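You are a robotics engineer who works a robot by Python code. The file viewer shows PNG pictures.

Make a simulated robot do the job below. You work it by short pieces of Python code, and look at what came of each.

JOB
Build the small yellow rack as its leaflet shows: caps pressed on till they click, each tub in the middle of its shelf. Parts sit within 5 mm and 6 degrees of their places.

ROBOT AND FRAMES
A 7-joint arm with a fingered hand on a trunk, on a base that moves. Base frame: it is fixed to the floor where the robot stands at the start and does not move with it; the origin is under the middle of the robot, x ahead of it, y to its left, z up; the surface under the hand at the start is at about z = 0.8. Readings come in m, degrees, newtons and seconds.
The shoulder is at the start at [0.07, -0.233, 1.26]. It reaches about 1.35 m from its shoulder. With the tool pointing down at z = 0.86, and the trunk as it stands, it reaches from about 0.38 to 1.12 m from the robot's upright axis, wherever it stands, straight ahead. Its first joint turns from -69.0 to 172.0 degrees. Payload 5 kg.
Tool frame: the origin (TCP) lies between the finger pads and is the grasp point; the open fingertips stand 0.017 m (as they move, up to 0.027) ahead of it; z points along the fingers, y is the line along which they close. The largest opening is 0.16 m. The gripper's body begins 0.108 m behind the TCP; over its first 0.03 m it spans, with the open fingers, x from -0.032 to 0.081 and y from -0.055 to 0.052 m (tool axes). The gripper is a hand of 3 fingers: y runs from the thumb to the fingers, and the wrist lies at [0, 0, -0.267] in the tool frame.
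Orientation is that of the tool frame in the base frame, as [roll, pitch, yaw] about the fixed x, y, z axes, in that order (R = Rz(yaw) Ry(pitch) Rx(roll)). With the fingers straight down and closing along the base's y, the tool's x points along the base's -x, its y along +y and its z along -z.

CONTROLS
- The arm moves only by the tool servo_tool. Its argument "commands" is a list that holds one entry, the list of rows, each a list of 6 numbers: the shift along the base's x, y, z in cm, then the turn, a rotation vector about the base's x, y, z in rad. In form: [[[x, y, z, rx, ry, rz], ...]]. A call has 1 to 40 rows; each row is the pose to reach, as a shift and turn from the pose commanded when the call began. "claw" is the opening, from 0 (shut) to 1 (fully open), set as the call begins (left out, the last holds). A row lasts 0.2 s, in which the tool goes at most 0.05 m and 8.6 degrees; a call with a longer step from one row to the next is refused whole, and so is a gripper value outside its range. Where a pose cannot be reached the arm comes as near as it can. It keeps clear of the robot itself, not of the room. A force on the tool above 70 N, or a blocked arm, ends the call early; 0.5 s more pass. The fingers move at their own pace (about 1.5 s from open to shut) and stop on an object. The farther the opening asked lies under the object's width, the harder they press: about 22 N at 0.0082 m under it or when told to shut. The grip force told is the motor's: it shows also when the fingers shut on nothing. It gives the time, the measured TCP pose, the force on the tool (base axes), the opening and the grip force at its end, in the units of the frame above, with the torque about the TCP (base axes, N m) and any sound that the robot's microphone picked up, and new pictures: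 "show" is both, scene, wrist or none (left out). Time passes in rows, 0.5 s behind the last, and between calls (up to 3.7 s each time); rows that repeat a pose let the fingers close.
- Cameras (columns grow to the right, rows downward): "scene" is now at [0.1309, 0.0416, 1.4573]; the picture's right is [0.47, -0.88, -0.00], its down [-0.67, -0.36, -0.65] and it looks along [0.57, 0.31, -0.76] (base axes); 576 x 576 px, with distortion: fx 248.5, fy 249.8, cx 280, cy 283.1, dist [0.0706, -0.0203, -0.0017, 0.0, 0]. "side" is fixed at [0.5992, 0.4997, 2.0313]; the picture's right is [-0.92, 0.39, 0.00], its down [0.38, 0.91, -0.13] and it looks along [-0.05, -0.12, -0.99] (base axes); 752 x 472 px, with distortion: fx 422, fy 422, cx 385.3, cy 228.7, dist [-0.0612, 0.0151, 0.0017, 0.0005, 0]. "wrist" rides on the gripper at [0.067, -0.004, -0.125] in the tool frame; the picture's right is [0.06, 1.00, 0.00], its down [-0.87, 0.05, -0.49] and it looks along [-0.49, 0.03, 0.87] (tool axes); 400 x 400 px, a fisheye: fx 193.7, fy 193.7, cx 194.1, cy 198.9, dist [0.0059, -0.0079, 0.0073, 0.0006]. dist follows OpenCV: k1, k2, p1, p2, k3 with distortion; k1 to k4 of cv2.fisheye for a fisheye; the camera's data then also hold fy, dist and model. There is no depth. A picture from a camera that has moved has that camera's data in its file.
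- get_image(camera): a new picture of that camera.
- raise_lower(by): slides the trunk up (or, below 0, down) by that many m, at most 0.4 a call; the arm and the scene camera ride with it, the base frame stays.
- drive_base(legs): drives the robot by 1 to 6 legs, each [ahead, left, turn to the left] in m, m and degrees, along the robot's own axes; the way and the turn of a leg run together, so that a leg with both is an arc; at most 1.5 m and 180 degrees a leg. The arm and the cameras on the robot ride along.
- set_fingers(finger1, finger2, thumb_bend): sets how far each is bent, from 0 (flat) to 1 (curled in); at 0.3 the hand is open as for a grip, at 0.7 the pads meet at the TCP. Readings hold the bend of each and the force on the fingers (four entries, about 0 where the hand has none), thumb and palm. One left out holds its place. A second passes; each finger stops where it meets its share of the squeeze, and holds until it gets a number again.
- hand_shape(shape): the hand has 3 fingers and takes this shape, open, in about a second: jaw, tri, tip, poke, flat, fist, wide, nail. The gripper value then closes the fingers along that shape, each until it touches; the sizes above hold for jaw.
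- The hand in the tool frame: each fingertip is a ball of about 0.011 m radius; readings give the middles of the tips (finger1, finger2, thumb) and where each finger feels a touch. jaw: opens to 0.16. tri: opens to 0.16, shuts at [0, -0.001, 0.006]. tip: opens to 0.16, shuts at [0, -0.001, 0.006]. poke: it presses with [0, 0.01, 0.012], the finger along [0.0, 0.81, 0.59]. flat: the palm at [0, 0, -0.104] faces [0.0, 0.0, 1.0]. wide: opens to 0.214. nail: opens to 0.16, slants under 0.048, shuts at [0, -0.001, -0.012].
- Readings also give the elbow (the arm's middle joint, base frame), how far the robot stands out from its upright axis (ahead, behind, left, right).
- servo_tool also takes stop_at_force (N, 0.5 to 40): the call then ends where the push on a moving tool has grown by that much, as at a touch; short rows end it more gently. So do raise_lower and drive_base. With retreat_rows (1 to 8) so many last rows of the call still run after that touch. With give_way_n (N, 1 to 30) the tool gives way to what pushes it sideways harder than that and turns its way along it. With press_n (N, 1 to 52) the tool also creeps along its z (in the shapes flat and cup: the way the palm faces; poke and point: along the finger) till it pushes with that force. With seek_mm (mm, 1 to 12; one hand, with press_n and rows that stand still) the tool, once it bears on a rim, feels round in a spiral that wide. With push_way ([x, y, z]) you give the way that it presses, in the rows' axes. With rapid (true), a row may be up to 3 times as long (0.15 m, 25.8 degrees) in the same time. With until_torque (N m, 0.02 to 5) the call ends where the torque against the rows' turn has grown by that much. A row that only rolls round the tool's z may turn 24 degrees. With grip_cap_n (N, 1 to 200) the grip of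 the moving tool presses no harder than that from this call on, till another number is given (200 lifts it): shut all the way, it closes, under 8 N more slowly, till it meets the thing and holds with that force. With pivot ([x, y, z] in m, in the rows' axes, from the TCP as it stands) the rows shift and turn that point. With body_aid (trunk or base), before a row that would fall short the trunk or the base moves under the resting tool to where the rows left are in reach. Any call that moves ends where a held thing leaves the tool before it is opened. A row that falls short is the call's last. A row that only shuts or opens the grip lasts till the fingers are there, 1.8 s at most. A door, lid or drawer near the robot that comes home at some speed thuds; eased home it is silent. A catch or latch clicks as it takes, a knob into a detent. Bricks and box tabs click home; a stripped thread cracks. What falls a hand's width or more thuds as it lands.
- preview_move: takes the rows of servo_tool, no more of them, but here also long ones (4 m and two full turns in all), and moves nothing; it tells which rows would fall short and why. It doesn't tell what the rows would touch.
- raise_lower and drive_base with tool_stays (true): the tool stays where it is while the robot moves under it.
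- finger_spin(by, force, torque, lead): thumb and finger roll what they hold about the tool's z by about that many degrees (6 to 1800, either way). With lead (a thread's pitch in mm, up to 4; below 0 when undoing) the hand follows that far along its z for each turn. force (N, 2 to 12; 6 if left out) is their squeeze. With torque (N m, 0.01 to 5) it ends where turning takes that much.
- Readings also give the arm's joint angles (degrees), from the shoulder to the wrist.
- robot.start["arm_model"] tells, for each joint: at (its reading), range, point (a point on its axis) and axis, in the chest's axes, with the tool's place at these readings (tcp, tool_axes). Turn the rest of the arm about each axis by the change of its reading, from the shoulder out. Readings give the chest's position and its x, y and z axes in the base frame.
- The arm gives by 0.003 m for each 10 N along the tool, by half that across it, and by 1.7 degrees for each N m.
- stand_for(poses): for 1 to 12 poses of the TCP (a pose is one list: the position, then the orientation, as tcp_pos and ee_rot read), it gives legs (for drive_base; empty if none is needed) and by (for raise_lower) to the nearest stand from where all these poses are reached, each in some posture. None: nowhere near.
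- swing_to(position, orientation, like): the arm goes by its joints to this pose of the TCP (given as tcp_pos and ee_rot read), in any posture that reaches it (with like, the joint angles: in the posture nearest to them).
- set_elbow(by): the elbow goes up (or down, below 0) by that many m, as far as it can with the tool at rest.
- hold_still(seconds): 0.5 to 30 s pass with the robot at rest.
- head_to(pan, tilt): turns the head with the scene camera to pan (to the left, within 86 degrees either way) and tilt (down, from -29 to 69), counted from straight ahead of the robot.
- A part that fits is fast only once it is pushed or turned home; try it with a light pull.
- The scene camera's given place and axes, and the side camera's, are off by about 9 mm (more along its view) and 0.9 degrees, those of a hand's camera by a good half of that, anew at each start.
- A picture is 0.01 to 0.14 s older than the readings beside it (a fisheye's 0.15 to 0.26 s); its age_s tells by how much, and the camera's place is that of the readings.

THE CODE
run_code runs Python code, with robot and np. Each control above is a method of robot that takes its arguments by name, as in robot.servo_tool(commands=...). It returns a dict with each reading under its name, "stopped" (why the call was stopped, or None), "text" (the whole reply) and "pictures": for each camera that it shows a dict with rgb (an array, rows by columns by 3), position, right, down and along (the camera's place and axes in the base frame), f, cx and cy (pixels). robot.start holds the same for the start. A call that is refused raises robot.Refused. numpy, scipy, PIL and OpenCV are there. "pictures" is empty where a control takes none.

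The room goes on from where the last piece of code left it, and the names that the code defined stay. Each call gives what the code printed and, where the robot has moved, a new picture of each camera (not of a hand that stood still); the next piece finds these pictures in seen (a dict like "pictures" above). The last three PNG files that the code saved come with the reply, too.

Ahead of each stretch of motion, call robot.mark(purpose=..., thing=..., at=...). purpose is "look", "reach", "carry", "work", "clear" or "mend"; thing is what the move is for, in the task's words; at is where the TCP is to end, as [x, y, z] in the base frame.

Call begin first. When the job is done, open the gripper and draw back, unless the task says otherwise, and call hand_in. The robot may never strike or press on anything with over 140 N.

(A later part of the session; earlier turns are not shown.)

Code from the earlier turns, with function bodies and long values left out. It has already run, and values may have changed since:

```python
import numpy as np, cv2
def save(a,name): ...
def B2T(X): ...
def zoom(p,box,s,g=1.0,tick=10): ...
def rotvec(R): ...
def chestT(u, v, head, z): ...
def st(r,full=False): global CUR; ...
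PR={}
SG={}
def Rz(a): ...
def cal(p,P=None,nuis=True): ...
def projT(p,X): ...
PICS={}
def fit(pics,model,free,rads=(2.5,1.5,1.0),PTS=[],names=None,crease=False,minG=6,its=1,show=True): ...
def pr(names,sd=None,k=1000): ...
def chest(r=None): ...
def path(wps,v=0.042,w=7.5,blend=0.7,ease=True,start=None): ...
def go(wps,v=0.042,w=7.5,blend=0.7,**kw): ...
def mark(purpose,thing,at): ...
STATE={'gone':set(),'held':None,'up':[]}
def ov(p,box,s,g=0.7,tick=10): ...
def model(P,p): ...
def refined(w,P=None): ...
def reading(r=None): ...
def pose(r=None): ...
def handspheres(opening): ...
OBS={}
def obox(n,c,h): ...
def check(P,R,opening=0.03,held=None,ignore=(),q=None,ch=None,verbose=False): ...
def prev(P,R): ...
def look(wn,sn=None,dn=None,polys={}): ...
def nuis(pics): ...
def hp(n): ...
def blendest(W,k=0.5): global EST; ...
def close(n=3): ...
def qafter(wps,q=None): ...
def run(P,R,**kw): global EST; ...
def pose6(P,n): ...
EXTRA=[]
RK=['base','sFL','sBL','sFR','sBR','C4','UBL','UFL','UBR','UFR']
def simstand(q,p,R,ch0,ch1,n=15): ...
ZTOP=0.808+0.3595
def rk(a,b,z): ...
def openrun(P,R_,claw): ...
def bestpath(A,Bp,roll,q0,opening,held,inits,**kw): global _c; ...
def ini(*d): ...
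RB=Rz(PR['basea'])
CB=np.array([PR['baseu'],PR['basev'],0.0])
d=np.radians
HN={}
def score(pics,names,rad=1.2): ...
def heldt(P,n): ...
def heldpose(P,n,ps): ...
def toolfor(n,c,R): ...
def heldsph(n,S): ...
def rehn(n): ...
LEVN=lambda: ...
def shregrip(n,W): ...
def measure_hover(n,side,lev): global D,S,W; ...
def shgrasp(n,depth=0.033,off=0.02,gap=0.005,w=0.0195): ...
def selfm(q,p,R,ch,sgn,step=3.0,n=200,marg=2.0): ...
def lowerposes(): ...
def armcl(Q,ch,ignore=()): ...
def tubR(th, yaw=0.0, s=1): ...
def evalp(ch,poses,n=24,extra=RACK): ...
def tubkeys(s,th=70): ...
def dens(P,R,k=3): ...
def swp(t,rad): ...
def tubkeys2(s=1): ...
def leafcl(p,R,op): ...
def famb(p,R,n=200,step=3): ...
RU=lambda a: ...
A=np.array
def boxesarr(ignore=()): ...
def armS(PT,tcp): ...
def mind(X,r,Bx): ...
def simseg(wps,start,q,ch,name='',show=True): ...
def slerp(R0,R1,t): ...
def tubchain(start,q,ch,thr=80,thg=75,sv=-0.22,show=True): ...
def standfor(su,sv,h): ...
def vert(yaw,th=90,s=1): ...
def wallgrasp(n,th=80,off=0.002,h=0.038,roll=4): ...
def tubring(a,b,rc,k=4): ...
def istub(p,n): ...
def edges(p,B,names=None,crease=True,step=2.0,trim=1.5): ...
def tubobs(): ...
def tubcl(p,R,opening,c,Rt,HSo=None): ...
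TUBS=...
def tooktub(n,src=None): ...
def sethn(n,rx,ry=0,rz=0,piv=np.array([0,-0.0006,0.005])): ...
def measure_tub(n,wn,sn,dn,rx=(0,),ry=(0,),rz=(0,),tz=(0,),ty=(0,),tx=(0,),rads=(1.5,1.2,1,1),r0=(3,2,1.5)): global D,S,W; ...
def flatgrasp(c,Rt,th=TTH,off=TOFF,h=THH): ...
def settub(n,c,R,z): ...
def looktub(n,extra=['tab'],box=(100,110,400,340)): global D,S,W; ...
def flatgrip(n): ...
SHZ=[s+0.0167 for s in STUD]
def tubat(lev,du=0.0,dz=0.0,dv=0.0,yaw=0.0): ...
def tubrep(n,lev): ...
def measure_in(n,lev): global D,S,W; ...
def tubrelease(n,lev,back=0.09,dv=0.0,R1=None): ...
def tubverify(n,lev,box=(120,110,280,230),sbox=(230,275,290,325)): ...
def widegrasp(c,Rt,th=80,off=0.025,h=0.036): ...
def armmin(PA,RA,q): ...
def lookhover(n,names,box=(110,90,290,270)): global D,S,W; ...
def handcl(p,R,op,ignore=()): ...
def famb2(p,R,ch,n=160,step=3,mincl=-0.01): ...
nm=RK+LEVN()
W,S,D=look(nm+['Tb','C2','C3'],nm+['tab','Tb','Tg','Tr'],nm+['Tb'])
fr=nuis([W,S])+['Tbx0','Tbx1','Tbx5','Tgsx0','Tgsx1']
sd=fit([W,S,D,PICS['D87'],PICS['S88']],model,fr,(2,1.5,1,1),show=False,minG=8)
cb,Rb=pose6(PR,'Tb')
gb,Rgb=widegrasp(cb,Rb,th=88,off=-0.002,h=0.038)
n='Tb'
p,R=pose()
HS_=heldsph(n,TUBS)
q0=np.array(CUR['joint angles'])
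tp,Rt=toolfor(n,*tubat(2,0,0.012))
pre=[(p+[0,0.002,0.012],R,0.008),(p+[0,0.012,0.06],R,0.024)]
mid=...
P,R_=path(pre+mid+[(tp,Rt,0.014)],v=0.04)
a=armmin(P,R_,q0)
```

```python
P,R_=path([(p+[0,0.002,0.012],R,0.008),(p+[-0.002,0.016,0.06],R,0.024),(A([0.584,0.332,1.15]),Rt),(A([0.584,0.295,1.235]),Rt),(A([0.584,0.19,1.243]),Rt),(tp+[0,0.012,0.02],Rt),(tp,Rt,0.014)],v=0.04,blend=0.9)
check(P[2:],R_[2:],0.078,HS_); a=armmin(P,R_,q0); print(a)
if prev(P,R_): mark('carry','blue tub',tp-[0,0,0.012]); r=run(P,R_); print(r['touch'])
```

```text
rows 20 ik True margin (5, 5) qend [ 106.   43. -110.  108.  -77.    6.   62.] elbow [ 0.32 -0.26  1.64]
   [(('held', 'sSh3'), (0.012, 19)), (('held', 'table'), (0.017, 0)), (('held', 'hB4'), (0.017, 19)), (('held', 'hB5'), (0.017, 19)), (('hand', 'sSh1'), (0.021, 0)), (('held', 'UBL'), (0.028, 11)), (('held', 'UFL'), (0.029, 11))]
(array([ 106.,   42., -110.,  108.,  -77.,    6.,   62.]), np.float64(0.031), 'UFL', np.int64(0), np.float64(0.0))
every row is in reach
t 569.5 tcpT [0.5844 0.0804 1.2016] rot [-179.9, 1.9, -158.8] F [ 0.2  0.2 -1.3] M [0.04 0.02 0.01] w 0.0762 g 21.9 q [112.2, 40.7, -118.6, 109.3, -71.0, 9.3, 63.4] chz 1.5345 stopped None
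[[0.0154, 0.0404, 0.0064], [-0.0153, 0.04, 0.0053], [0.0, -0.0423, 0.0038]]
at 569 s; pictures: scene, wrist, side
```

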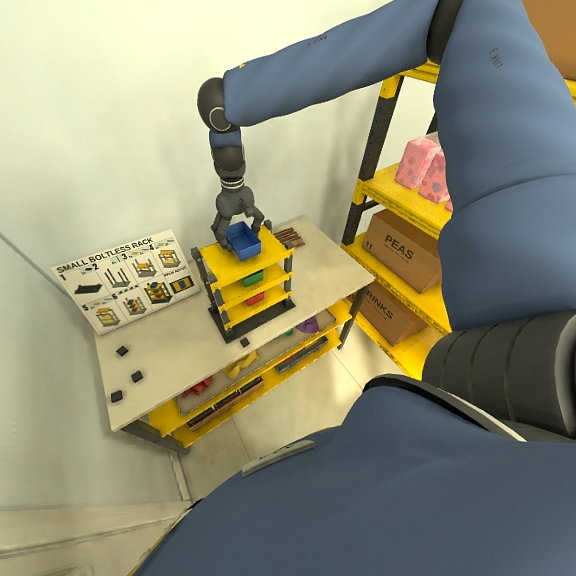

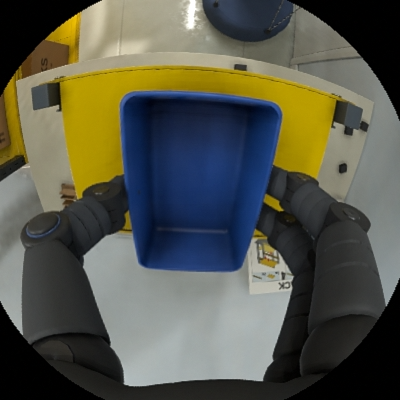

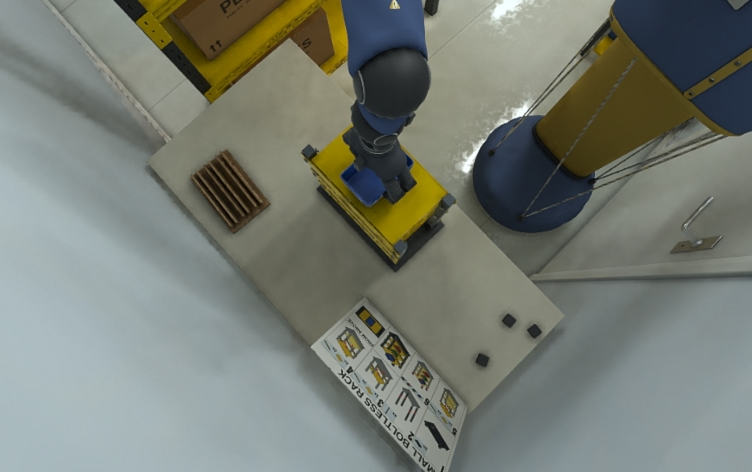

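```python
nm=RK+LEVN(); measure_tub('Tb',nm+['Sh3'],nm+['tab'],nm,tx=(-0.0015,0,0.0015),ty=(-0.001,0.0,0.001),tz=(-0.0015,0,0.0015),r0=(3,2,1.5,1)); tubrep('Tb',2); save(ov(W,(20,50,380,290),3.2,0.7),'a.png')
```

```text
[(118, 0.0, 0.0, 0.0, -0.0015, 0.0, -0.0015), (101, 0.0, 0.0, 0.0, 0.0, 0.0, -0.0015), (98, 0.0, 0.0, 0.0, -0.0015, 0.001, -0.0015), (85, 0.0, 0.0, 0.0, -0.0015, 0.001, 0.0)]
W102_0=0.2±0.4  W102_1=0.2±0.2  W102_2=-0.6±0.1  W102_3=-0.6±1.3  W102_4=-0.1±1.1  W102_5=0.4±0.9  S102_0=-0.0±0.4  S102_1=-0.0±0.4  S102_2=-0.2±0.4  S102_3=0.2±0.4  S102_4=0.3±0.4  S102_5=-0.6±0.6  Tbh0=-1.1±0.1  Tbh1=0.4±0.1  Tbh2=-1.7±0.1  Tbh3=0.2±4.8  Tbh4=8.0±1.9  Tbh5=-0.3±1.4
tool [0.5854 0.0808 1.2007] rd [0.5844 0.0804 1.2016] est [0.5839 0.0814 1.2012]
tub [0.5841 0.0804 1.1645] rot deg [0.   0.61 0.36] in hand [ 0.   0.5 -0. ]
tub-target mm [ 2.2 -0.3 13.3] rot [ 0.    0.61 -0.17]
at 569 s; pictures: a.png
```

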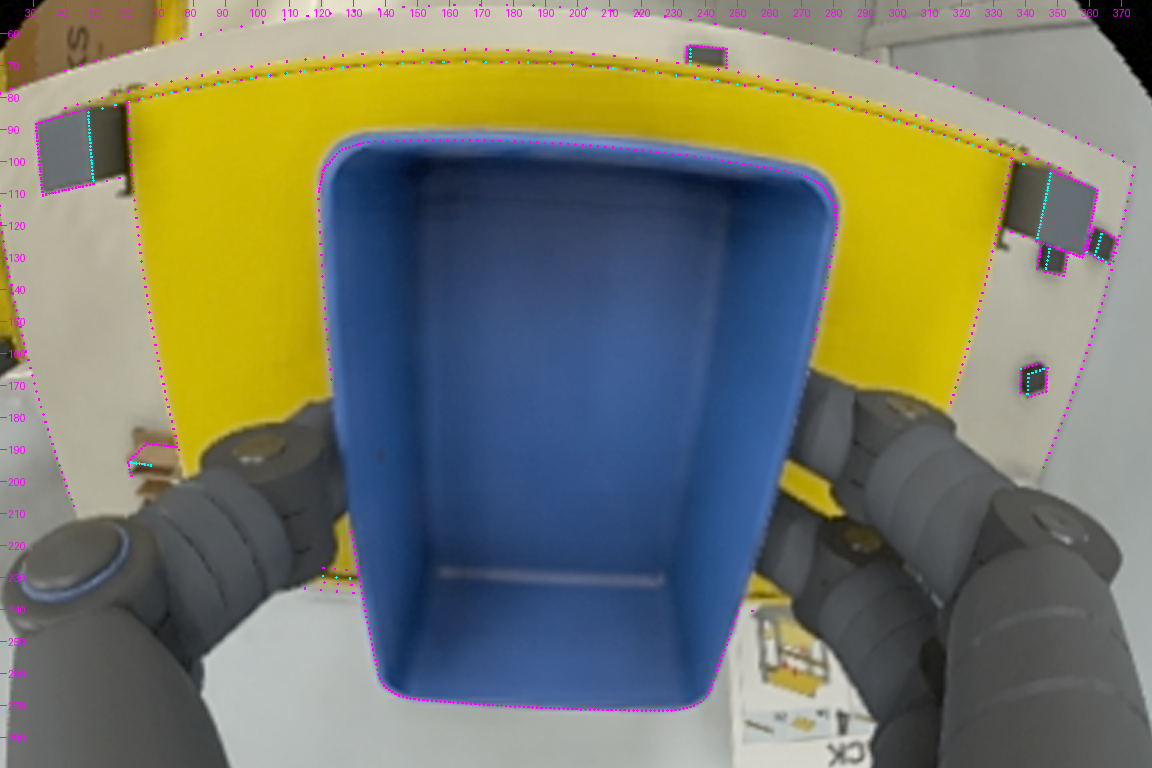

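```python
blendest(W,0.9); p,R=pose(); t=p+[-0.0012,0.0003,-0.0125]; mark('carry','blue tub',t); r=go([(t+[0,0,0.005],R,0.005),(t-[0,0,0.004],R,0.003)],blend=0,stop_at_force=3); print(((reading()[0]-t)*1000).round(1),r['touch'])
```

```text
t 571.0 tcpT [0.5847 0.0805 1.1887] rot [180.0, 1.8, -158.8] F [-0.  -0.1  0.5] M [0.08 0.   0.  ] w 0.0762 g 22.1 q [111.2, 40.7, -118.5, 109.1, -70.6, 8.5, 63.3] chz 1.5345 stopped stopped in row 5: the force on the tool changed by as much as was asked; the commanded pose now lies on the row's line, as far along as the tool got
[ 0.6 -0.6  0.4] [[0.0153, 0.0402, 0.005], [-0.015, 0.0389, 0.0052], [0.0001, -0.0431, 0.0043]]
at 571 s; pictures: scene, wrist, side
```

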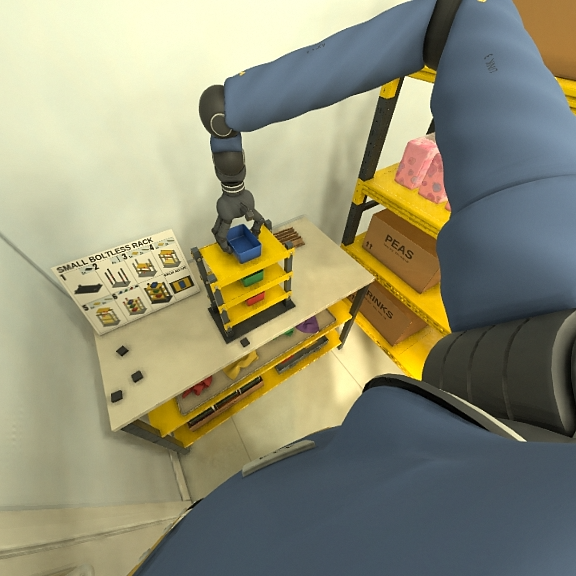

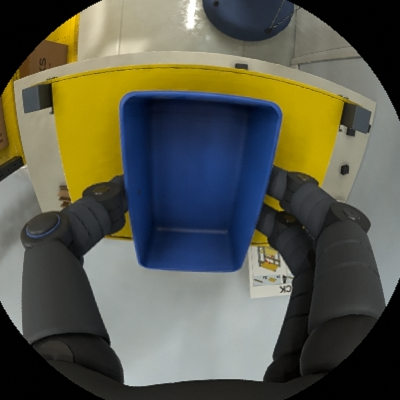

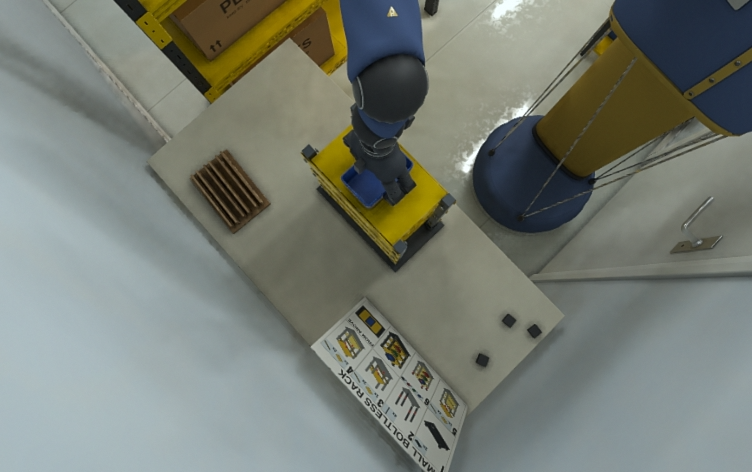

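```python
OBS['Tb']=tuple((c-h,c+h) for c,h in zip(rk(0,0,SHZ[2]+0.0245),(0.0645,0.042,0.0245)))
def ptop(k,dz=0.0): return rk({'F':-1,'B':1}[k[0]]*0.0703,{'L':1,'R':-1}[k[1]]*0.1403,ZTOP+dz)
def cpos(k,z): return A([PR[k+'u'],PR[k+'v'],z])
def capchain(start,q,ch,show=True):
    V0=vert(0.5); V2=vert(5); V3=vert(84); V3p=vert(90.5); V1=vert(23); V4=tubR(84,d(4)); V4p=tubR(84,d(0.5)); out=[]
    segs=[('toC2',[(start[0]+[0,0,0.045],start[1]),(A([0.57,0.27,1.23]),V2),(A([0.54,0.5,1.05]),V2),(cpos('C2',0.88),V2),(cpos('C2',0.819),V2)]),
     ('C2>BL',[(cpos('C2',0.87),V2),(A([0.62,0.36,1.17]),V0),(ptop('BL',0.05),V0),(ptop('BL',0.01),V0)]),
     ('toC3',[(ptop('BL',0.05),V0),(A([0.6,0.36,1.17]),vert(25)),(cpos('C3',0.88)-[0,0.02,0],V3),(cpos('C3',0.819),V3)]),
     ('C3>FL',[(cpos('C3',0.87)-[0,0.01,0],V3),(A([0.51,0.36,1.17]),V3p),(ptop('FL',0.05),V3p),(ptop('FL',0.01),V3p)]),
     ('toC1',[(ptop('FL',0.05),V3p),(A([0.56,0.36,1.17]),vert(60)),(cpos('C1',0.88),V1),(cpos('C1',0.819),V1)]),
     ('C1>BR',[(cpos('C1',0.87),V1),(A([0.67,0.33,1.2]),V0),(A([0.67,0.15,1.25]),V0),(ptop('BR',0.07),V0),(ptop('BR',0.01),V0)]),
     ('toC4',[(ptop('BR',0.07),V0),(A([0.45,0.0,1.24]),V4),(A([0.42,0.15,1.1]),V4),(cpos('C4',0.88)-[0.006,0,0],V4),(cpos('C4',0.819),V4)]),
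     ('C4>FR',[(cpos('C4',0.87)-[0.01,0,0],V4),(A([0.43,0.0,1.17]),V4p),(ptop('FR',0.05),V4p),(ptop('FR',0.01),V4p)])]
    for nm,w in segs: start,q,s=simseg(w,start,q,ch,nm,show); out.append(s)
    return np.array(out)
q0=np.array(CUR['joint angles']); ch=chest(); o=capchain(pose(),q0,ch); c0=B2T(ch[0])
for h,z in ((8,c0[2]),(-2.7,1.47)):
    print(h,z); ch1=chestT(c0[0],c0[1],h,z); q1,ok=simstand(q0,*pose(),ch,ch1); o=capchain(pose(),q1,ch1)
```

```text
toC2      28 [  79.  -11. -124.   71.  -57.   -0.   77.] err 0.000 m 11 j5 dq 3 cl 0.085 walll [0.45 0.23 1.41]
  C2>BL     23 [ 107.   24. -117.   95.  -69.   14.   67.] err 0.000 m 12 j2 dq 2 cl 0.085 walll [ 0.41 -0.11  1.67]
  toC3      25 [  83.  -21. -133.   68.  -50.    7.    8.] err 0.000 m 2 j2 dq 3 cl 0.014 walll [0.43 0.32 1.44]
  C3>FL     24 [ 119.   25. -130.  117.  -55.   12.   -6.] err 0.000 m 2 j2 dq 3 cl 0.015 walll [ 0.37 -0.12  1.77]
  toC1      25 [  77.  -21. -131.   41.  -56.   17.   46.] err 0.000 m 2 j2 dq 6 cl 0.049 walll [0.42 0.32 1.39]
  C1>BR     34 [ 111.   44. -124.   93.  -70.   14.   44.] err 0.000 m 2 j2 dq 4 cl 0.049 walll [ 0.3  -0.27  1.67]
  toC4      28 [  82.   30. -128.  108.  -49.  -25.   67.] err 0.000 m 10 j5 dq 5 cl 0.005 hB4 [ 0.4  -0.16  1.44]
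  C4>FR     21 [ 116.   58. -125.  118.  -69.    1.   54.] err 0.000 m 12 j5 dq 3 cl 0.009 hB4 [ 0.2  -0.36  1.66]
8 1.5345
  toC2      28 [  80.    1. -123.   78.  -56.   -3.   82.] err 0.000 m 8 j5 dq 2 cl 0.085 walll [0.5  0.22 1.42]
  C2>BL     23 [ 109.   38. -120.  102.  -70.   11.   70.] err 0.000 m 12 j5 dq 2 cl 0.085 walll [ 0.44 -0.13  1.67]
  toC3      25 [  83.   -9. -131.   75.  -50.    3.   12.] err 0.000 m 12 j5 dq 3 cl 0.014 walll [0.48 0.31 1.45]
  C3>FL     24 [ 121.   38. -132.  123.  -59.    9.   -4.] err 0.000 m 14 j2 dq 3 cl 0.015 walll [ 0.4  -0.14  1.75]
  toC1      25 [  80.   -6. -128.   54.  -54.   12.   52.] err 0.000 m 14 j3 dq 5 cl 0.054 walll [0.48 0.29 1.41]
  C1>BR     34 [ 116.   59. -128.   99.  -73.   11.   45.] err 0.000 m 6 j5 dq 4 cl 0.054 walll [ 0.31 -0.29  1.65]
  toC4      28 [  82.   41. -131.  113.  -46.  -28.   69.] err 0.000 m 3 j5 dq 5 cl 0.000 hB4 [ 0.44 -0.15  1.45]
  C4>FR     21 [ 122.   74. -129.  122.  -76.   -1.   54.] err 0.000 m 5 j5 dq 3 cl 0.004 hB4 [ 0.2  -0.37  1.61]
-2.7 1.47
  toC2      28 [  84.  -10. -121.   76.  -59.    1.   80.] err 0.000 m 8 j5 dq 2 cl 0.085 walll [0.46 0.21 1.4 ]
  C2>BL     23 [ 111.   24. -116.   96.  -72.   18.   67.] err 0.000 m 10 j5 dq 2 cl 0.085 walll [ 0.4  -0.11  1.65]
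  toC3      25 [  88.  -20. -130.   74.  -52.    9.   11.] err 0.000 m 3 j2 dq 3 cl 0.015 walll [0.44 0.3  1.43]
  C3>FL     24 [ 123.   26. -127.  118.  -58.   17.   -6.] err 0.000 m 3 j2 dq 3 cl 0.016 walll [ 0.35 -0.13  1.74]
  toC1      25 [  83.  -19. -128.   49.  -57.   17.   49.] err 0.000 m 4 j2 dq 5 cl 0.051 walll [0.44 0.3  1.38]
  C1>BR     34 [ 116.   43. -124.   93.  -73.   18.   44.] err 0.000 m 4 j2 dq 4 cl 0.051 walll [ 0.29 -0.27  1.64]
  toC4      28 [  87.   31. -127.  114.  -52.  -23.   71.] err 0.000 m 7 j5 dq 5 cl 0.008 hB4 [ 0.4  -0.17  1.42]
  C4>FR     21 [ 121.   57. -124.  118.  -73.    6.   55.] err 0.000 m 8 j5 dq 3 cl 0.012 hB4 [ 0.18 -0.36  1.62]
at 571 s; pictures: none, as the robot has not moved
```

```python
CN=['C1','C2','C3','C4']
def caphook(P,p,S,B):
    h=np.array([P['cW'],P['cW'],P['cH']])/2
    for n in CN:
        if S['held']==n: B['H']=(*heldpose(P,n,p['pose']),h)
        elif n in S.get('set',[]): B[n]=(*pose6(P,n+'s'),h)
EXTRA.append(caphook)
for k in CN: obox(k,cpos(k,0.807),(0.017,0.017,0.007))
p,R=pose(); c,Rs=tubat(2); V2=vert(np.degrees(PR['C2a'])); g=cpos('C2',0.819)
P0,R0=path([(p+[0,0,0.04],R,0.022)]); print([tubcl(a,b,0.1,c,Rs) for a,b in zip(P0,R0)])
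P,R_=path([(A([0.578,0.17,1.245]),R),(A([0.56,0.31,1.2]),V2),(A([0.54,0.52,0.98]),V2),(g+[0,0,0.075],V2),(g+[0,0,0.032],V2,0.02)],start=(P0[-1],R0[-1]),v=0.044,blend=1.0); check(P,R_,0.1,ignore=('C2',))
if prev(np.vstack([P0,P]),np.concatenate([R0,R_])):
    mark('clear','blue tub',P0[-1]); r=openrun(P0,R0,0.64); settub('Tb',c,Rs,SHZ[2])
```

```text
[0.0086, 0.008, 0.0155, 0.0186]
rows 20 ik True margin (11, 5) qend [  81.  -10. -122.   73.  -59.   -0.   78.] elbow [0.46 0.22 1.43]
   [(('hand', 'Tb'), (0.018, 0)), (('hand', 'C3'), (0.02, 19)), (('hand', 'UFL'), (0.034, 6)), (('hand', 'table'), (0.034, 19)), (('hand', 'sSh3'), (0.042, 6)), (('hand', 'walll'), (0.047, 19)), (('hand', 'hB4'), (0.055, 6))]
every row is in reach
t 574.2 tcpT [0.5829 0.0802 1.2288] rot [-179.9, 1.9, -158.8] F [ 0.  -0.2 -1.2] M [-0.01 -0.02 -0.03] w 0.0986 g 0.1 q [113.7, 41.2, -116.8, 109.6, -73.2, 11.0, 63.3] chz 1.5346 stopped None
at 574 s; pictures: scene, wrist, side
```

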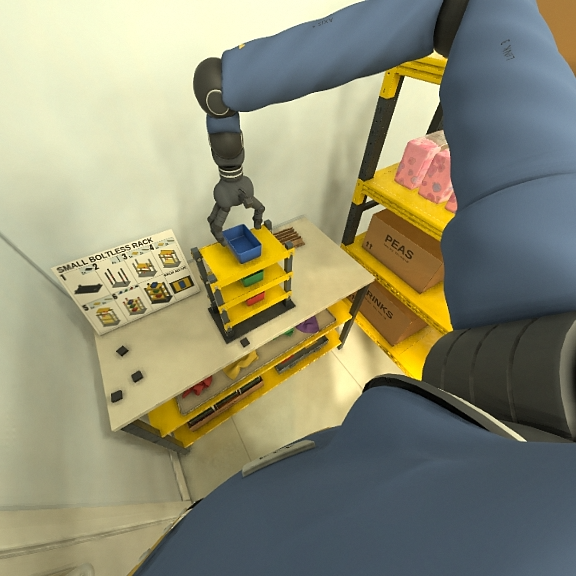

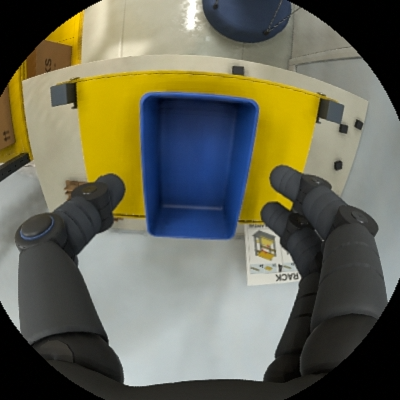

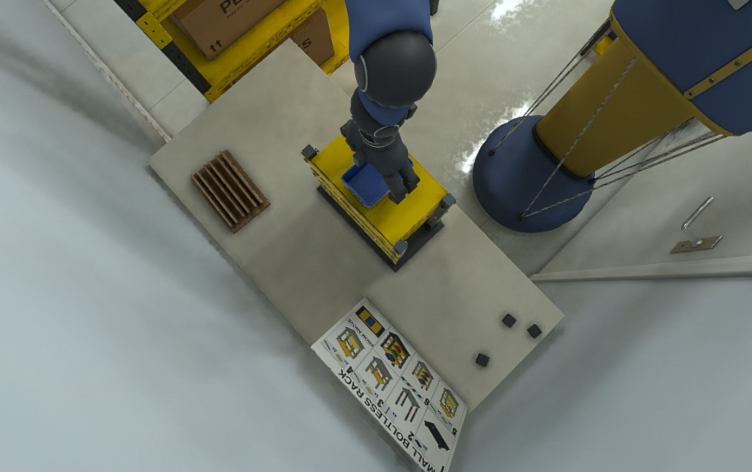

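```python
nm=RK+LEVN(); W,S,D=look(nm+['Sh3'],nm+['tab'],nm); fit([W,S],model,nuis([W,S]),(3,2,1.5,1),show=False,minG=10)
sc=[]
for a in np.arange(-0.004,0.0041,0.001):
    for b in np.arange(-0.002,0.0021,0.001):
        PR['Tbsx0'],PR['Tbsx1']=CB[0]+a,CB[1]+b; sc.append((round(score([W],['Tb'],1.2)),round(a,4),round(b,4)))
sc.sort(reverse=True); print(sc[:3]); PR['Tbsx0'],PR['Tbsx1']=CB[0]+sc[0][1],CB[1]+sc[0][2]
for p_ in (W,S,D): p_['names']=p_['names']+['Tb']
fr=nuis([W,S])+['Tbsx0','Tbsx1','Tbsx5']; sd=fit([W,S,D],model,fr,(1.5,1,1),show=False,minG=8); pr(fr,sd); print('offset mm',((pose6(PR,'Tbs')[0]-tubat(2)[0])*1000).round(1)); save(ov(W,(40,50,360,260),3.5,0.7),'a.png')
blendest(W,0.6); p,R=pose()
P,R_=path([(A([0.578,0.15,1.25]),R),(A([0.56,0.31,1.205]),V2),(A([0.54,0.52,0.98]),V2),(g+[0,0,0.075],V2),(g+[0,0,0.032],V2,0.02)],v=0.044,blend=1.0); check(P,R_,0.06,ignore=('C2',))
if prev(P,R_): mark('reach','cap',g); r=run(P,R_,claw=0.29)
```

```text
[(99, np.float64(0.003), np.float64(0.0)), (97, np.float64(0.003), np.float64(-0.001)), (90, np.float64(0.0), np.float64(0.0))]
W103_0=-0.8±0.3  W103_1=0.0±0.2  W103_2=0.0±0.1  W103_3=0.7±1.1  W103_4=0.3±1.1  W103_5=1.2±0.9  S103_0=-0.1±0.4  S103_1=0.2±0.4  S103_2=-0.1±0.4  S103_3=0.2±0.4  S103_4=0.3±0.4  S103_5=-0.7±0.6  Tbsx0=584.5±0.1  Tbsx1=80.7±0.2  Tbsx5=-7.4±2.3
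offset mm [2.7 0.  0. ]
rows 20 ik True margin (11, 5) qend [  81.  -10. -122.   73.  -59.   -0.   78.] elbow [0.46 0.22 1.43]
   [(('hand', 'Tb'), (0.013, 0)), (('hand', 'C3'), (0.023, 19)), (('hand', 'table'), (0.034, 19)), (('hand', 'UFL'), (0.044, 6)), (('hand', 'sSh3'), (0.052, 5)), (('hand', 'walll'), (0.052, 17))]
every row is in reach
t 579.1 tcpT [0.5352 0.5726 0.8516] rot [179.9, 0.2, -153.9] F [ 0.1 -0.7 -0.4] M [ 0.   -0.02  0.  ] w 0.047 g 0.0 q [81.5, -8.8, -121.1, 75.3, -59.1, -1.3, 78.5] chz 1.5334 stopped None
at 579 s; pictures: scene, wrist, side, a.png
```

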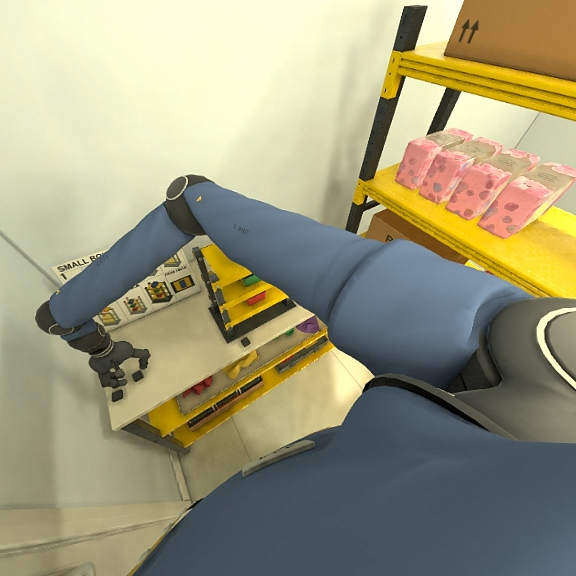

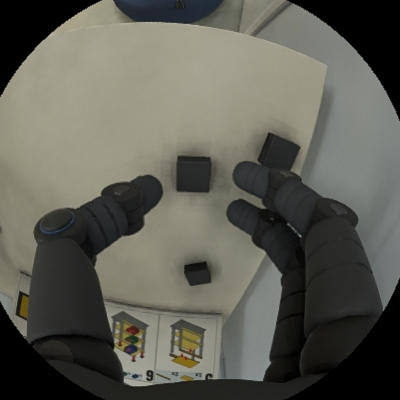

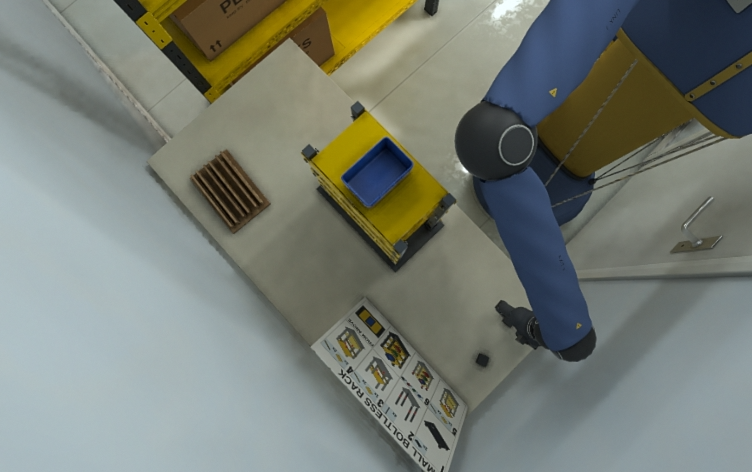

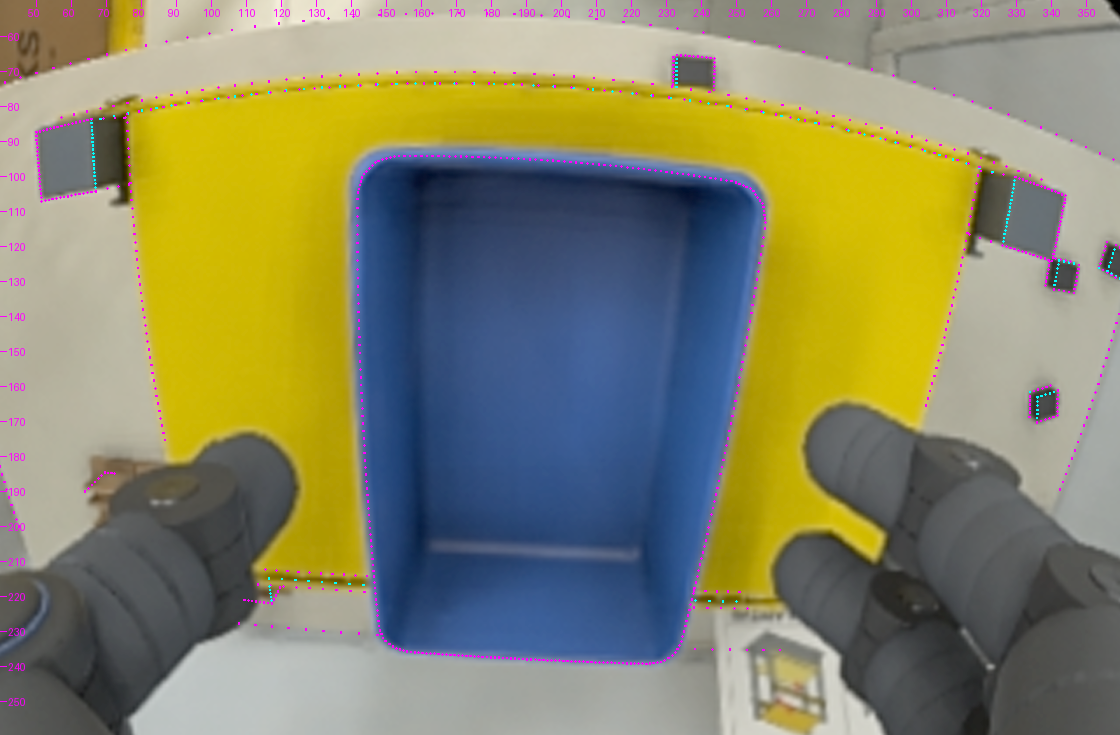

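```python
nm=RK+LEVN(); W,S,D=look(['C1','C2','C3','tab'],nm+['tab','C1','C3'],nm+['Tb','C1'])
for i in range(3): SG[f"{W['id']}_{i}"]=(0,0.0015)
fr=['Tbsx0','Tbsx1','Tbsx5']; SG['Tbsx0']=(CB[0],0.005); sd=fit([D],model,fr,(1.5,1,1),names=['Tb'],show=False,minG=8); pr(fr,sd); save(ov(D,(330,125,425,220),9,0.8),'b.png')
fr=nuis([W,S])+[k+s for k in ('C1','C2','C3') for s in 'uva']+['cW','cH']; OLDC=[PICS[k] for k in ('W101','D101','D103','D93','S93','S103')]
for p_ in OLDC: p_['names']=list(dict.fromkeys(p_['names']+['C1','C2','C3']))
sd=fit([W,S,D]+OLDC,model,fr,(3,2,1.5,1,1),show=False,minG=8,crease=True); pr(fr,sd); print('tool',refined(W)[0].round(4),'rd',reading()[0].round(4),'est',pose()[0].round(4))
save(ov(W,(130,115,320,300),5.5,0.55),'a.png'); save(zoom(W,(165,145,225,205),14,0.45),'c.png')
```

```text
Tbsx0=584.3±0.3  Tbsx1=81.3±0.2  Tbsx5=-4.4±5.4
W104_0=1.3±0.3  W104_1=-0.9±0.3  W104_2=-0.7±0.4  W104_3=0.7±1.3  W104_4=0.4±1.4  W104_5=0.7±1.2  S104_0=0.0±0.5  S104_1=0.0±0.5  S104_2=-0.0±0.5  S104_3=-0.1±0.6  S104_4=0.2±0.5  S104_5=-0.4±0.8  C1u=668.8±0.3  C1v=598.8±0.3  C1a=407.0±17.3  C2u=536.5±0.2  C2v=572.9±0.2  C2a=101.3±10.1  C3u=504.1±0.2  C3v=644.4±0.2  C3a=-120.7±11.0  cW=28.6±0.2  cH=13.3±0.3
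tool [0.5354 0.5743 0.8499] rd [0.5352 0.5726 0.8516] est [0.5365 0.5731 0.851 ]
at 579 s; pictures: b.png, a.png, c.png
```

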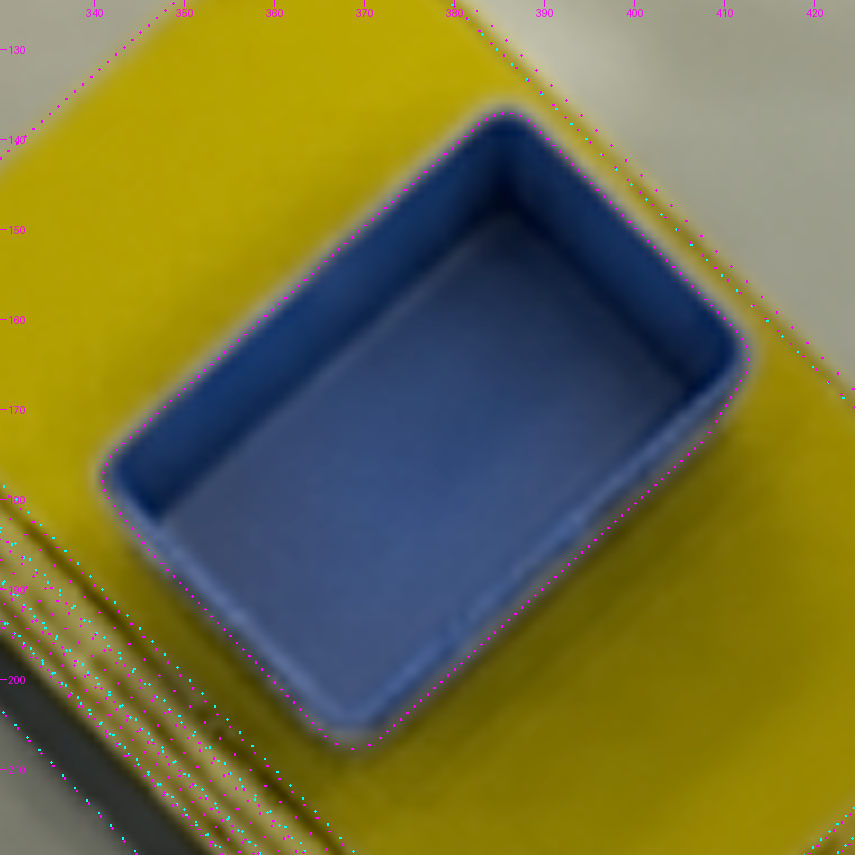

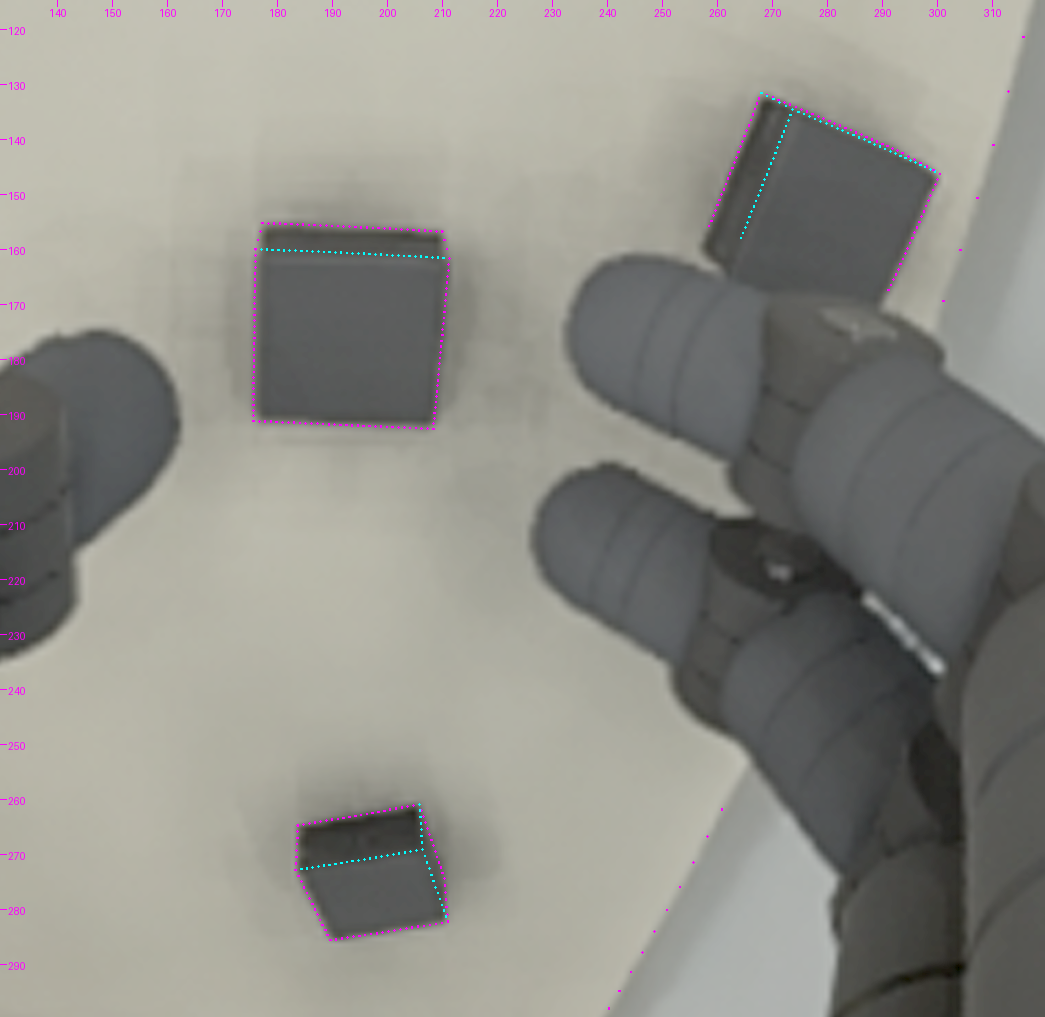

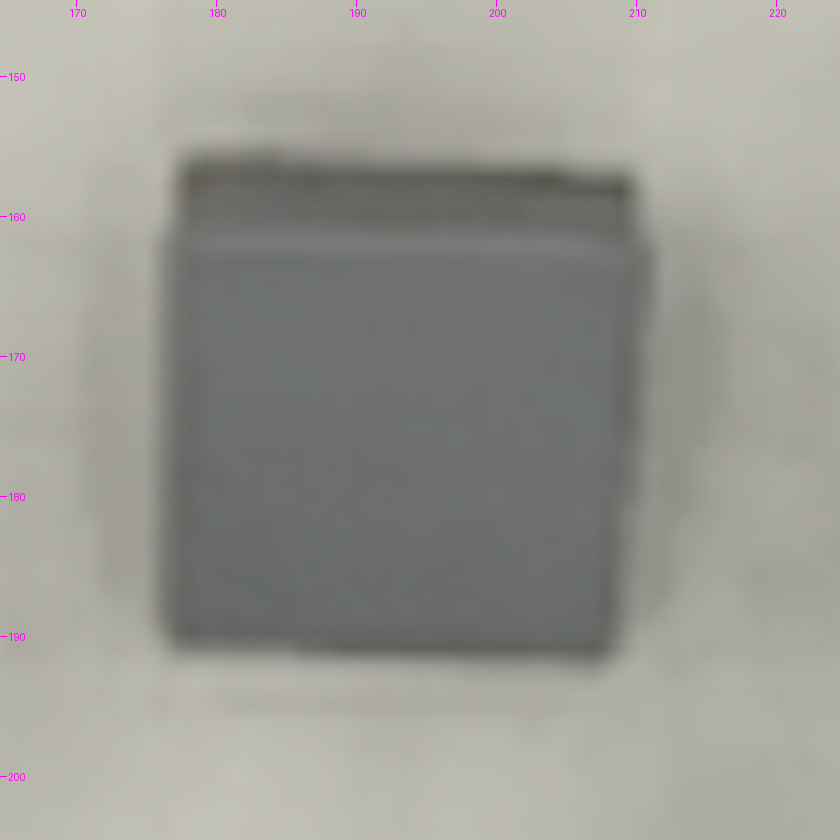

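```python
def capgrasp(n,a=0,th=90,z=0.8183):
    Rg=tubR(th,PR[n+'a']+d(a)); c=cpos(n,z); return c-Rg@[0,-0.0007,0.0055]*A([1,1,0]),Rg
def gripcap(n,a=0,th=90,z=0.8183):
    blendest(W,0.95); g,Rg=capgrasp(n,a,th,z); mark('reach','cap',g)
    r=go([(g+[0,0,0.012],Rg,0.012),(g+[0,0,0.004],Rg,0.006)],claw=0.245); r=go([(g,Rg)],v=0.003,blend=0,stop_at_force=2); print(g.round(4),r.get('touch'),r['finger forces'])
    r=close(1); print(r['fingertips']); return r
r=gripcap('C2')
```

```text
t 580.5 tcpT [0.5354 0.5728 0.8242] rot [-179.6, -0.3, -153.5] F [ 0.2 -0.3 -0.7] M [-0.   -0.04  0.02] w 0.039 g 0.2 q [78.3, -9.2, -120.4, 71.7, -59.9, -2.5, 75.2] chz 1.5337 stopped None
t 581.3 tcpT [0.536  0.573  0.8198] rot [-179.8, -0.4, -153.5] F [ 0.3 -0.6  0.5] M [ 0.01 -0.01  0.  ] w 0.0388 g 0.0 q [78.0, -9.3, -120.5, 71.4, -59.7, -2.6, 75.0] chz 1.5337 stopped None
[0.5364 0.5736 0.8183] None [0.1, 0.1, 0.1, 0.1, 0.0, 0.0]
t 582.6 tcpT [0.5361 0.5729 0.8197] rot [-179.8, -0.4, -153.5] F [-0.6 -0.3  0.1] M [ 0.02  0.02 -0.03] w 0.0241 g 22.6 q [78.0, -9.3, -120.5, 71.4, -59.7, -2.6, 75.0] chz 1.5337 stopped None
   mean force [0.0, 0.02, 0.11]
  touch [[0.0127, 0.0139, 0.0062], [-0.0147, 0.0136, 0.007], [0.0005, -0.0144, 0.0037]] [9.4, 9.4, 0.0, 0.0, 19.0, 0.0]
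[[0.0152, 0.0222, 0.0066], [-0.0148, 0.0223, 0.0059], [-0.0002, -0.024, 0.0041]]
at 583 s; pictures: scene, wrist, side
```

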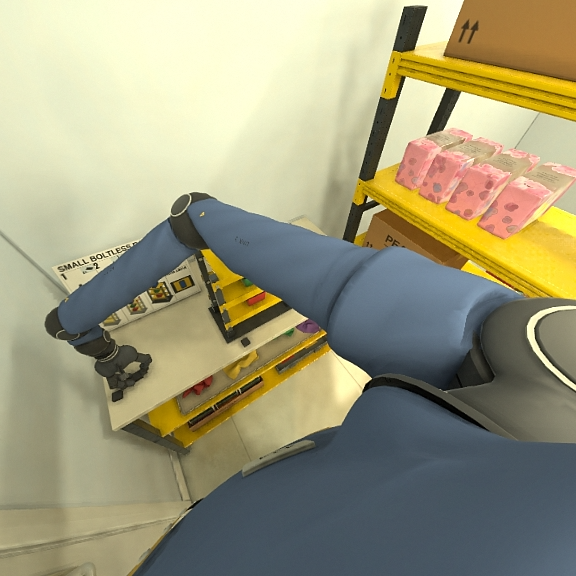

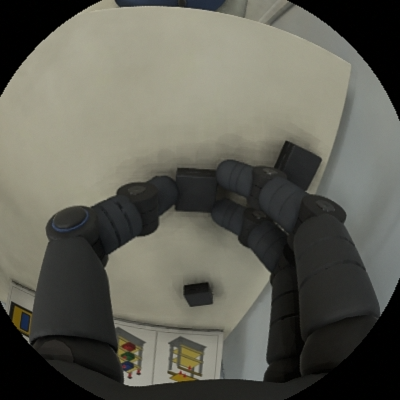

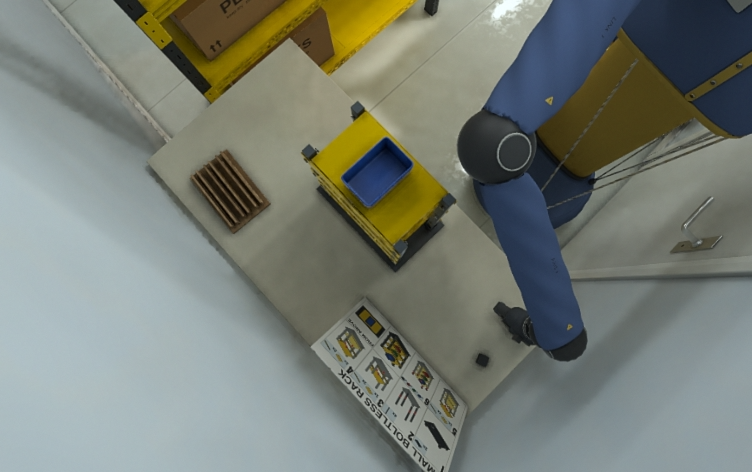

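```python
def handmask2(p,grow=0.0012):
    # tighter finger mask for small things between the tips
    m=p['mask']; q=cal(p,nuis=False); o,R=p['pose']; c0=B2T(q['position']); t=np.linspace(0,6.28,24)[:,None]; keep=m.copy(); x0,x1,y0,y1=160,235,150,225; sub=np.zeros_like(m)
    HS=handspheres(max(p['tips'][0,1]-p['tips'][2,1]-0.023,0))
    for k,j in ((0,3),(1,15),(2,27)):
        pts=[]
        for cc,rr in ((p['tips'][k],0.011),(HS[j,:3],0.012)):
            c=o+R@cc; w=c-c0; w/=np.linalg.norm(w); a=np.cross(w,[0.3,0.5,0.8]);a/=np.linalg.norm(a);b=np.cross(w,a); pts.append(projT(q,c+(rr+grow)*(a*np.cos(t)+b*np.sin(t))))
        cv2.fillConvexPoly(sub,cv2.convexHull(np.round(np.vstack(pts)).astype(np.int32)),1)
    m[y0:y1,x0:x1]=sub[y0:y1,x0:x1]
def tookcap(n):
    p,R=pose(); c=cpos(n,0.8+PR['cH']/2); STATE['gone'].add(n); STATE['held']=n; HN[n]=(R.T@(c-p),R.T@Rz(PR[n+'a'])); OBS.pop(n,None); sethn(n,0)
def fitcap(n,wn,box=(160,150,240,230),sr=0.03,show=True):
    global W,S,D
    nm=RK+LEVN(); W,S,D=look(wn,nm+['tab'],nm); handmask2(W)
    for i in range(3): SG[f"{W['id']}_{i}"]=(0,0.0015); SG[f'{n}h{i}']=(0,0.0012); SG[f'{n}h{i+3}']=(0,sr)
    fit([W],model,nuis([W]),(3,2,1.5),show=False,minG=10,crease=True); W['names']=W['names']+['H']
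    fr=nuis([W])+hp(n); sd=fit([W],model,fr,(2,1.5,1,1),show=False,minG=6,crease=True); pr(fr,sd)
    c,R=heldpose(PR,n,refined(W)); print('tool',refined(W)[0].round(4),'rd',reading()[0].round(4),'est',pose()[0].round(4),'cap',c.round(4),np.degrees(rotvec(R)).round(1),'in tool',heldt(PR,n).round(4))
    if show: save(ov(W,box,11,0.5),'a.png')
for k in ('cW','cH'): SG[k]=(PR[k],0.0002)
tookcap('C2'); fitcap('C2',['C1','C3','tab']); save(zoom(W,(160,150,240,230),11,0.5),'b.png')
```

```text
W105_0=-0.3±0.3  W105_1=0.3±0.3  W105_2=-1.0±0.2  W105_3=0.3±1.2  W105_4=0.4±1.3  W105_5=0.6±1.1  C2h0=-0.3±0.4  C2h1=1.1±0.3  C2h2=-0.4±0.6  C2h3=2.8±25.0  C2h4=0.5±26.7  C2h5=-0.2±14.1
tool [0.5365 0.5729 0.8187] rd [0.5361 0.5729 0.8197] est [0.5364 0.5736 0.8183] cap [0.5367 0.5733 0.8074] [-0.4  0.3  5.7] in tool [-0.0003  0.0004  0.0113]
at 583 s; pictures: a.png, b.png
```

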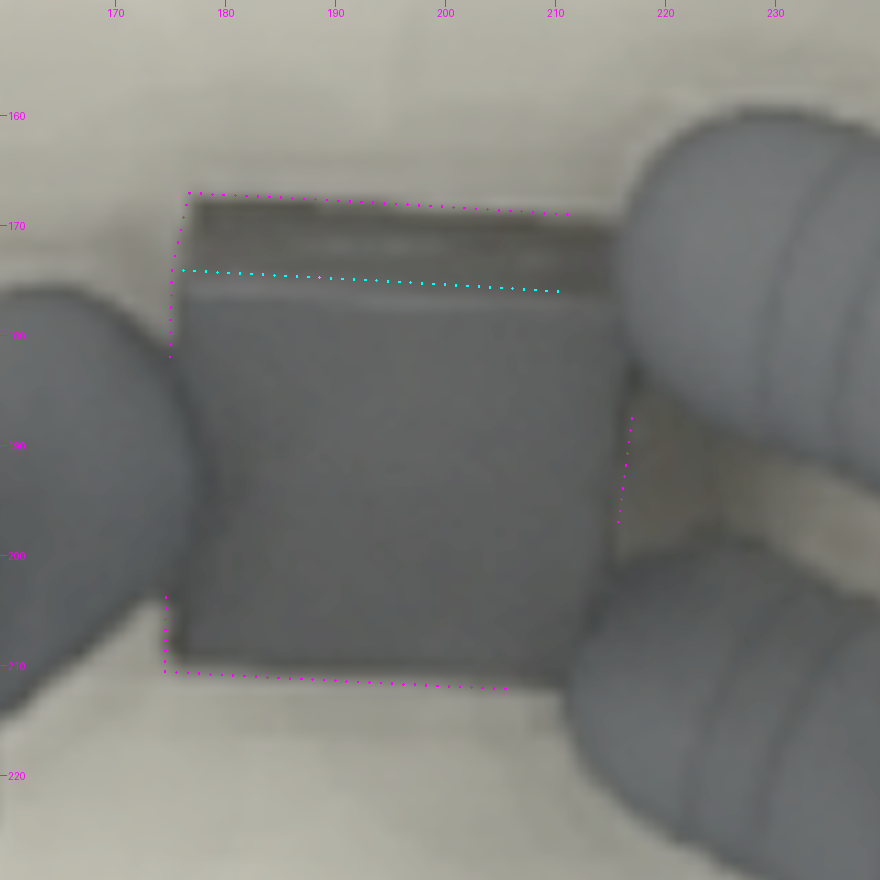

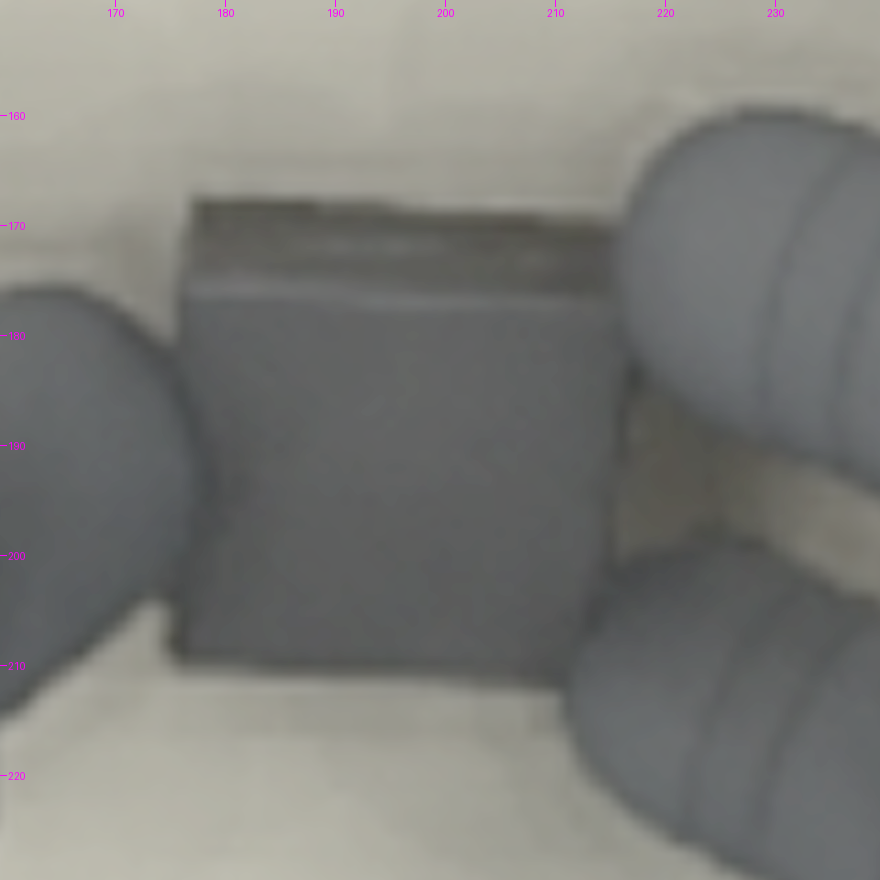

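```python
CAPS_=np.array([[x*0.008,y*0.008,0,0.0068] for x in (-1,1) for y in (-1,1)])
def capat(k,gap,a=0): return ptop(k,gap+PR['cH']/2),RB@Rz(d(a))
def tocap(n,k,wps,a=0,do=True):
    rehn(n); p,R=pose(); tp,Rt=toolfor(n,*capat(k,0.016,a)); HS_=heldsph(n,CAPS_)
    P,R_=path([(p+[0,0,0.012],R,0.008),(p+[0,-0.003,0.05],R,0.025)]+[(A(w),slerp(R,Rt,t)) for w,t in wps]+[(tp+[0,0,0.02],Rt,0.03),(tp,Rt,0.014)],v=0.042,blend=0.9)
    check(P[3:],R_[3:],0.025,HS_); print(armmin(P,R_,np.array(CUR['joint angles'])))
    if prev(P,R_) and do: mark('carry','cap',tp-[0,0,0.026]); r=run(P,R_); print(r['touch'],r['finger forces'],r['fingertips'])
    return P,R_
P,R_=tocap('C2','BL',[((0.615,0.36,1.16),0.9),((0.645,0.26,1.235),1)])
```

```text
rows 18 ik True margin (9, 5) qend [ 106.   26. -112.   95.  -74.   13.   66.] elbow [ 0.41 -0.12  1.67]
   [(('held', 'UBL'), (0.015, 17)), (('hand', 'UBL'), (0.019, 17)), (('held', 'hB5'), (0.032, 17)), (('held', 'sSh3'), (0.032, 17)), (('hand', 'hB5'), (0.034, 17)), (('hand', 'sSh3'), (0.035, 17)), (('held', 'table'), (0.039, 0))]
(array([ 106.,   25., -112.,   95.,  -74.,   13.,   66.]), np.float64(0.085), 'walll', np.int64(0), np.float64(0.0))
every row is in reach
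t 587.8 tcpT [0.6513 0.22   1.2017] rot [-179.7, -0.3, -158.7] F [0.5 0.5 0.5] M [-0.01  0.    0.01] w 0.024 g 22.5 q [110.9, 24.1, -118.7, 96.8, -68.6, 16.4, 68.0] chz 1.5348 stopped None
[[0.0137, 0.0141, 0.0062], [-0.0148, 0.0141, 0.0057], [0.0002, -0.0156, 0.0044]] [10.0, 9.9, 0.1, 0.1, 19.8, 0.0] [[0.0152, 0.0222, 0.0066], [-0.015, 0.0219, 0.0067], [-0.0002, -0.024, 0.0041]]
at 588 s; pictures: scene, wrist, side
```

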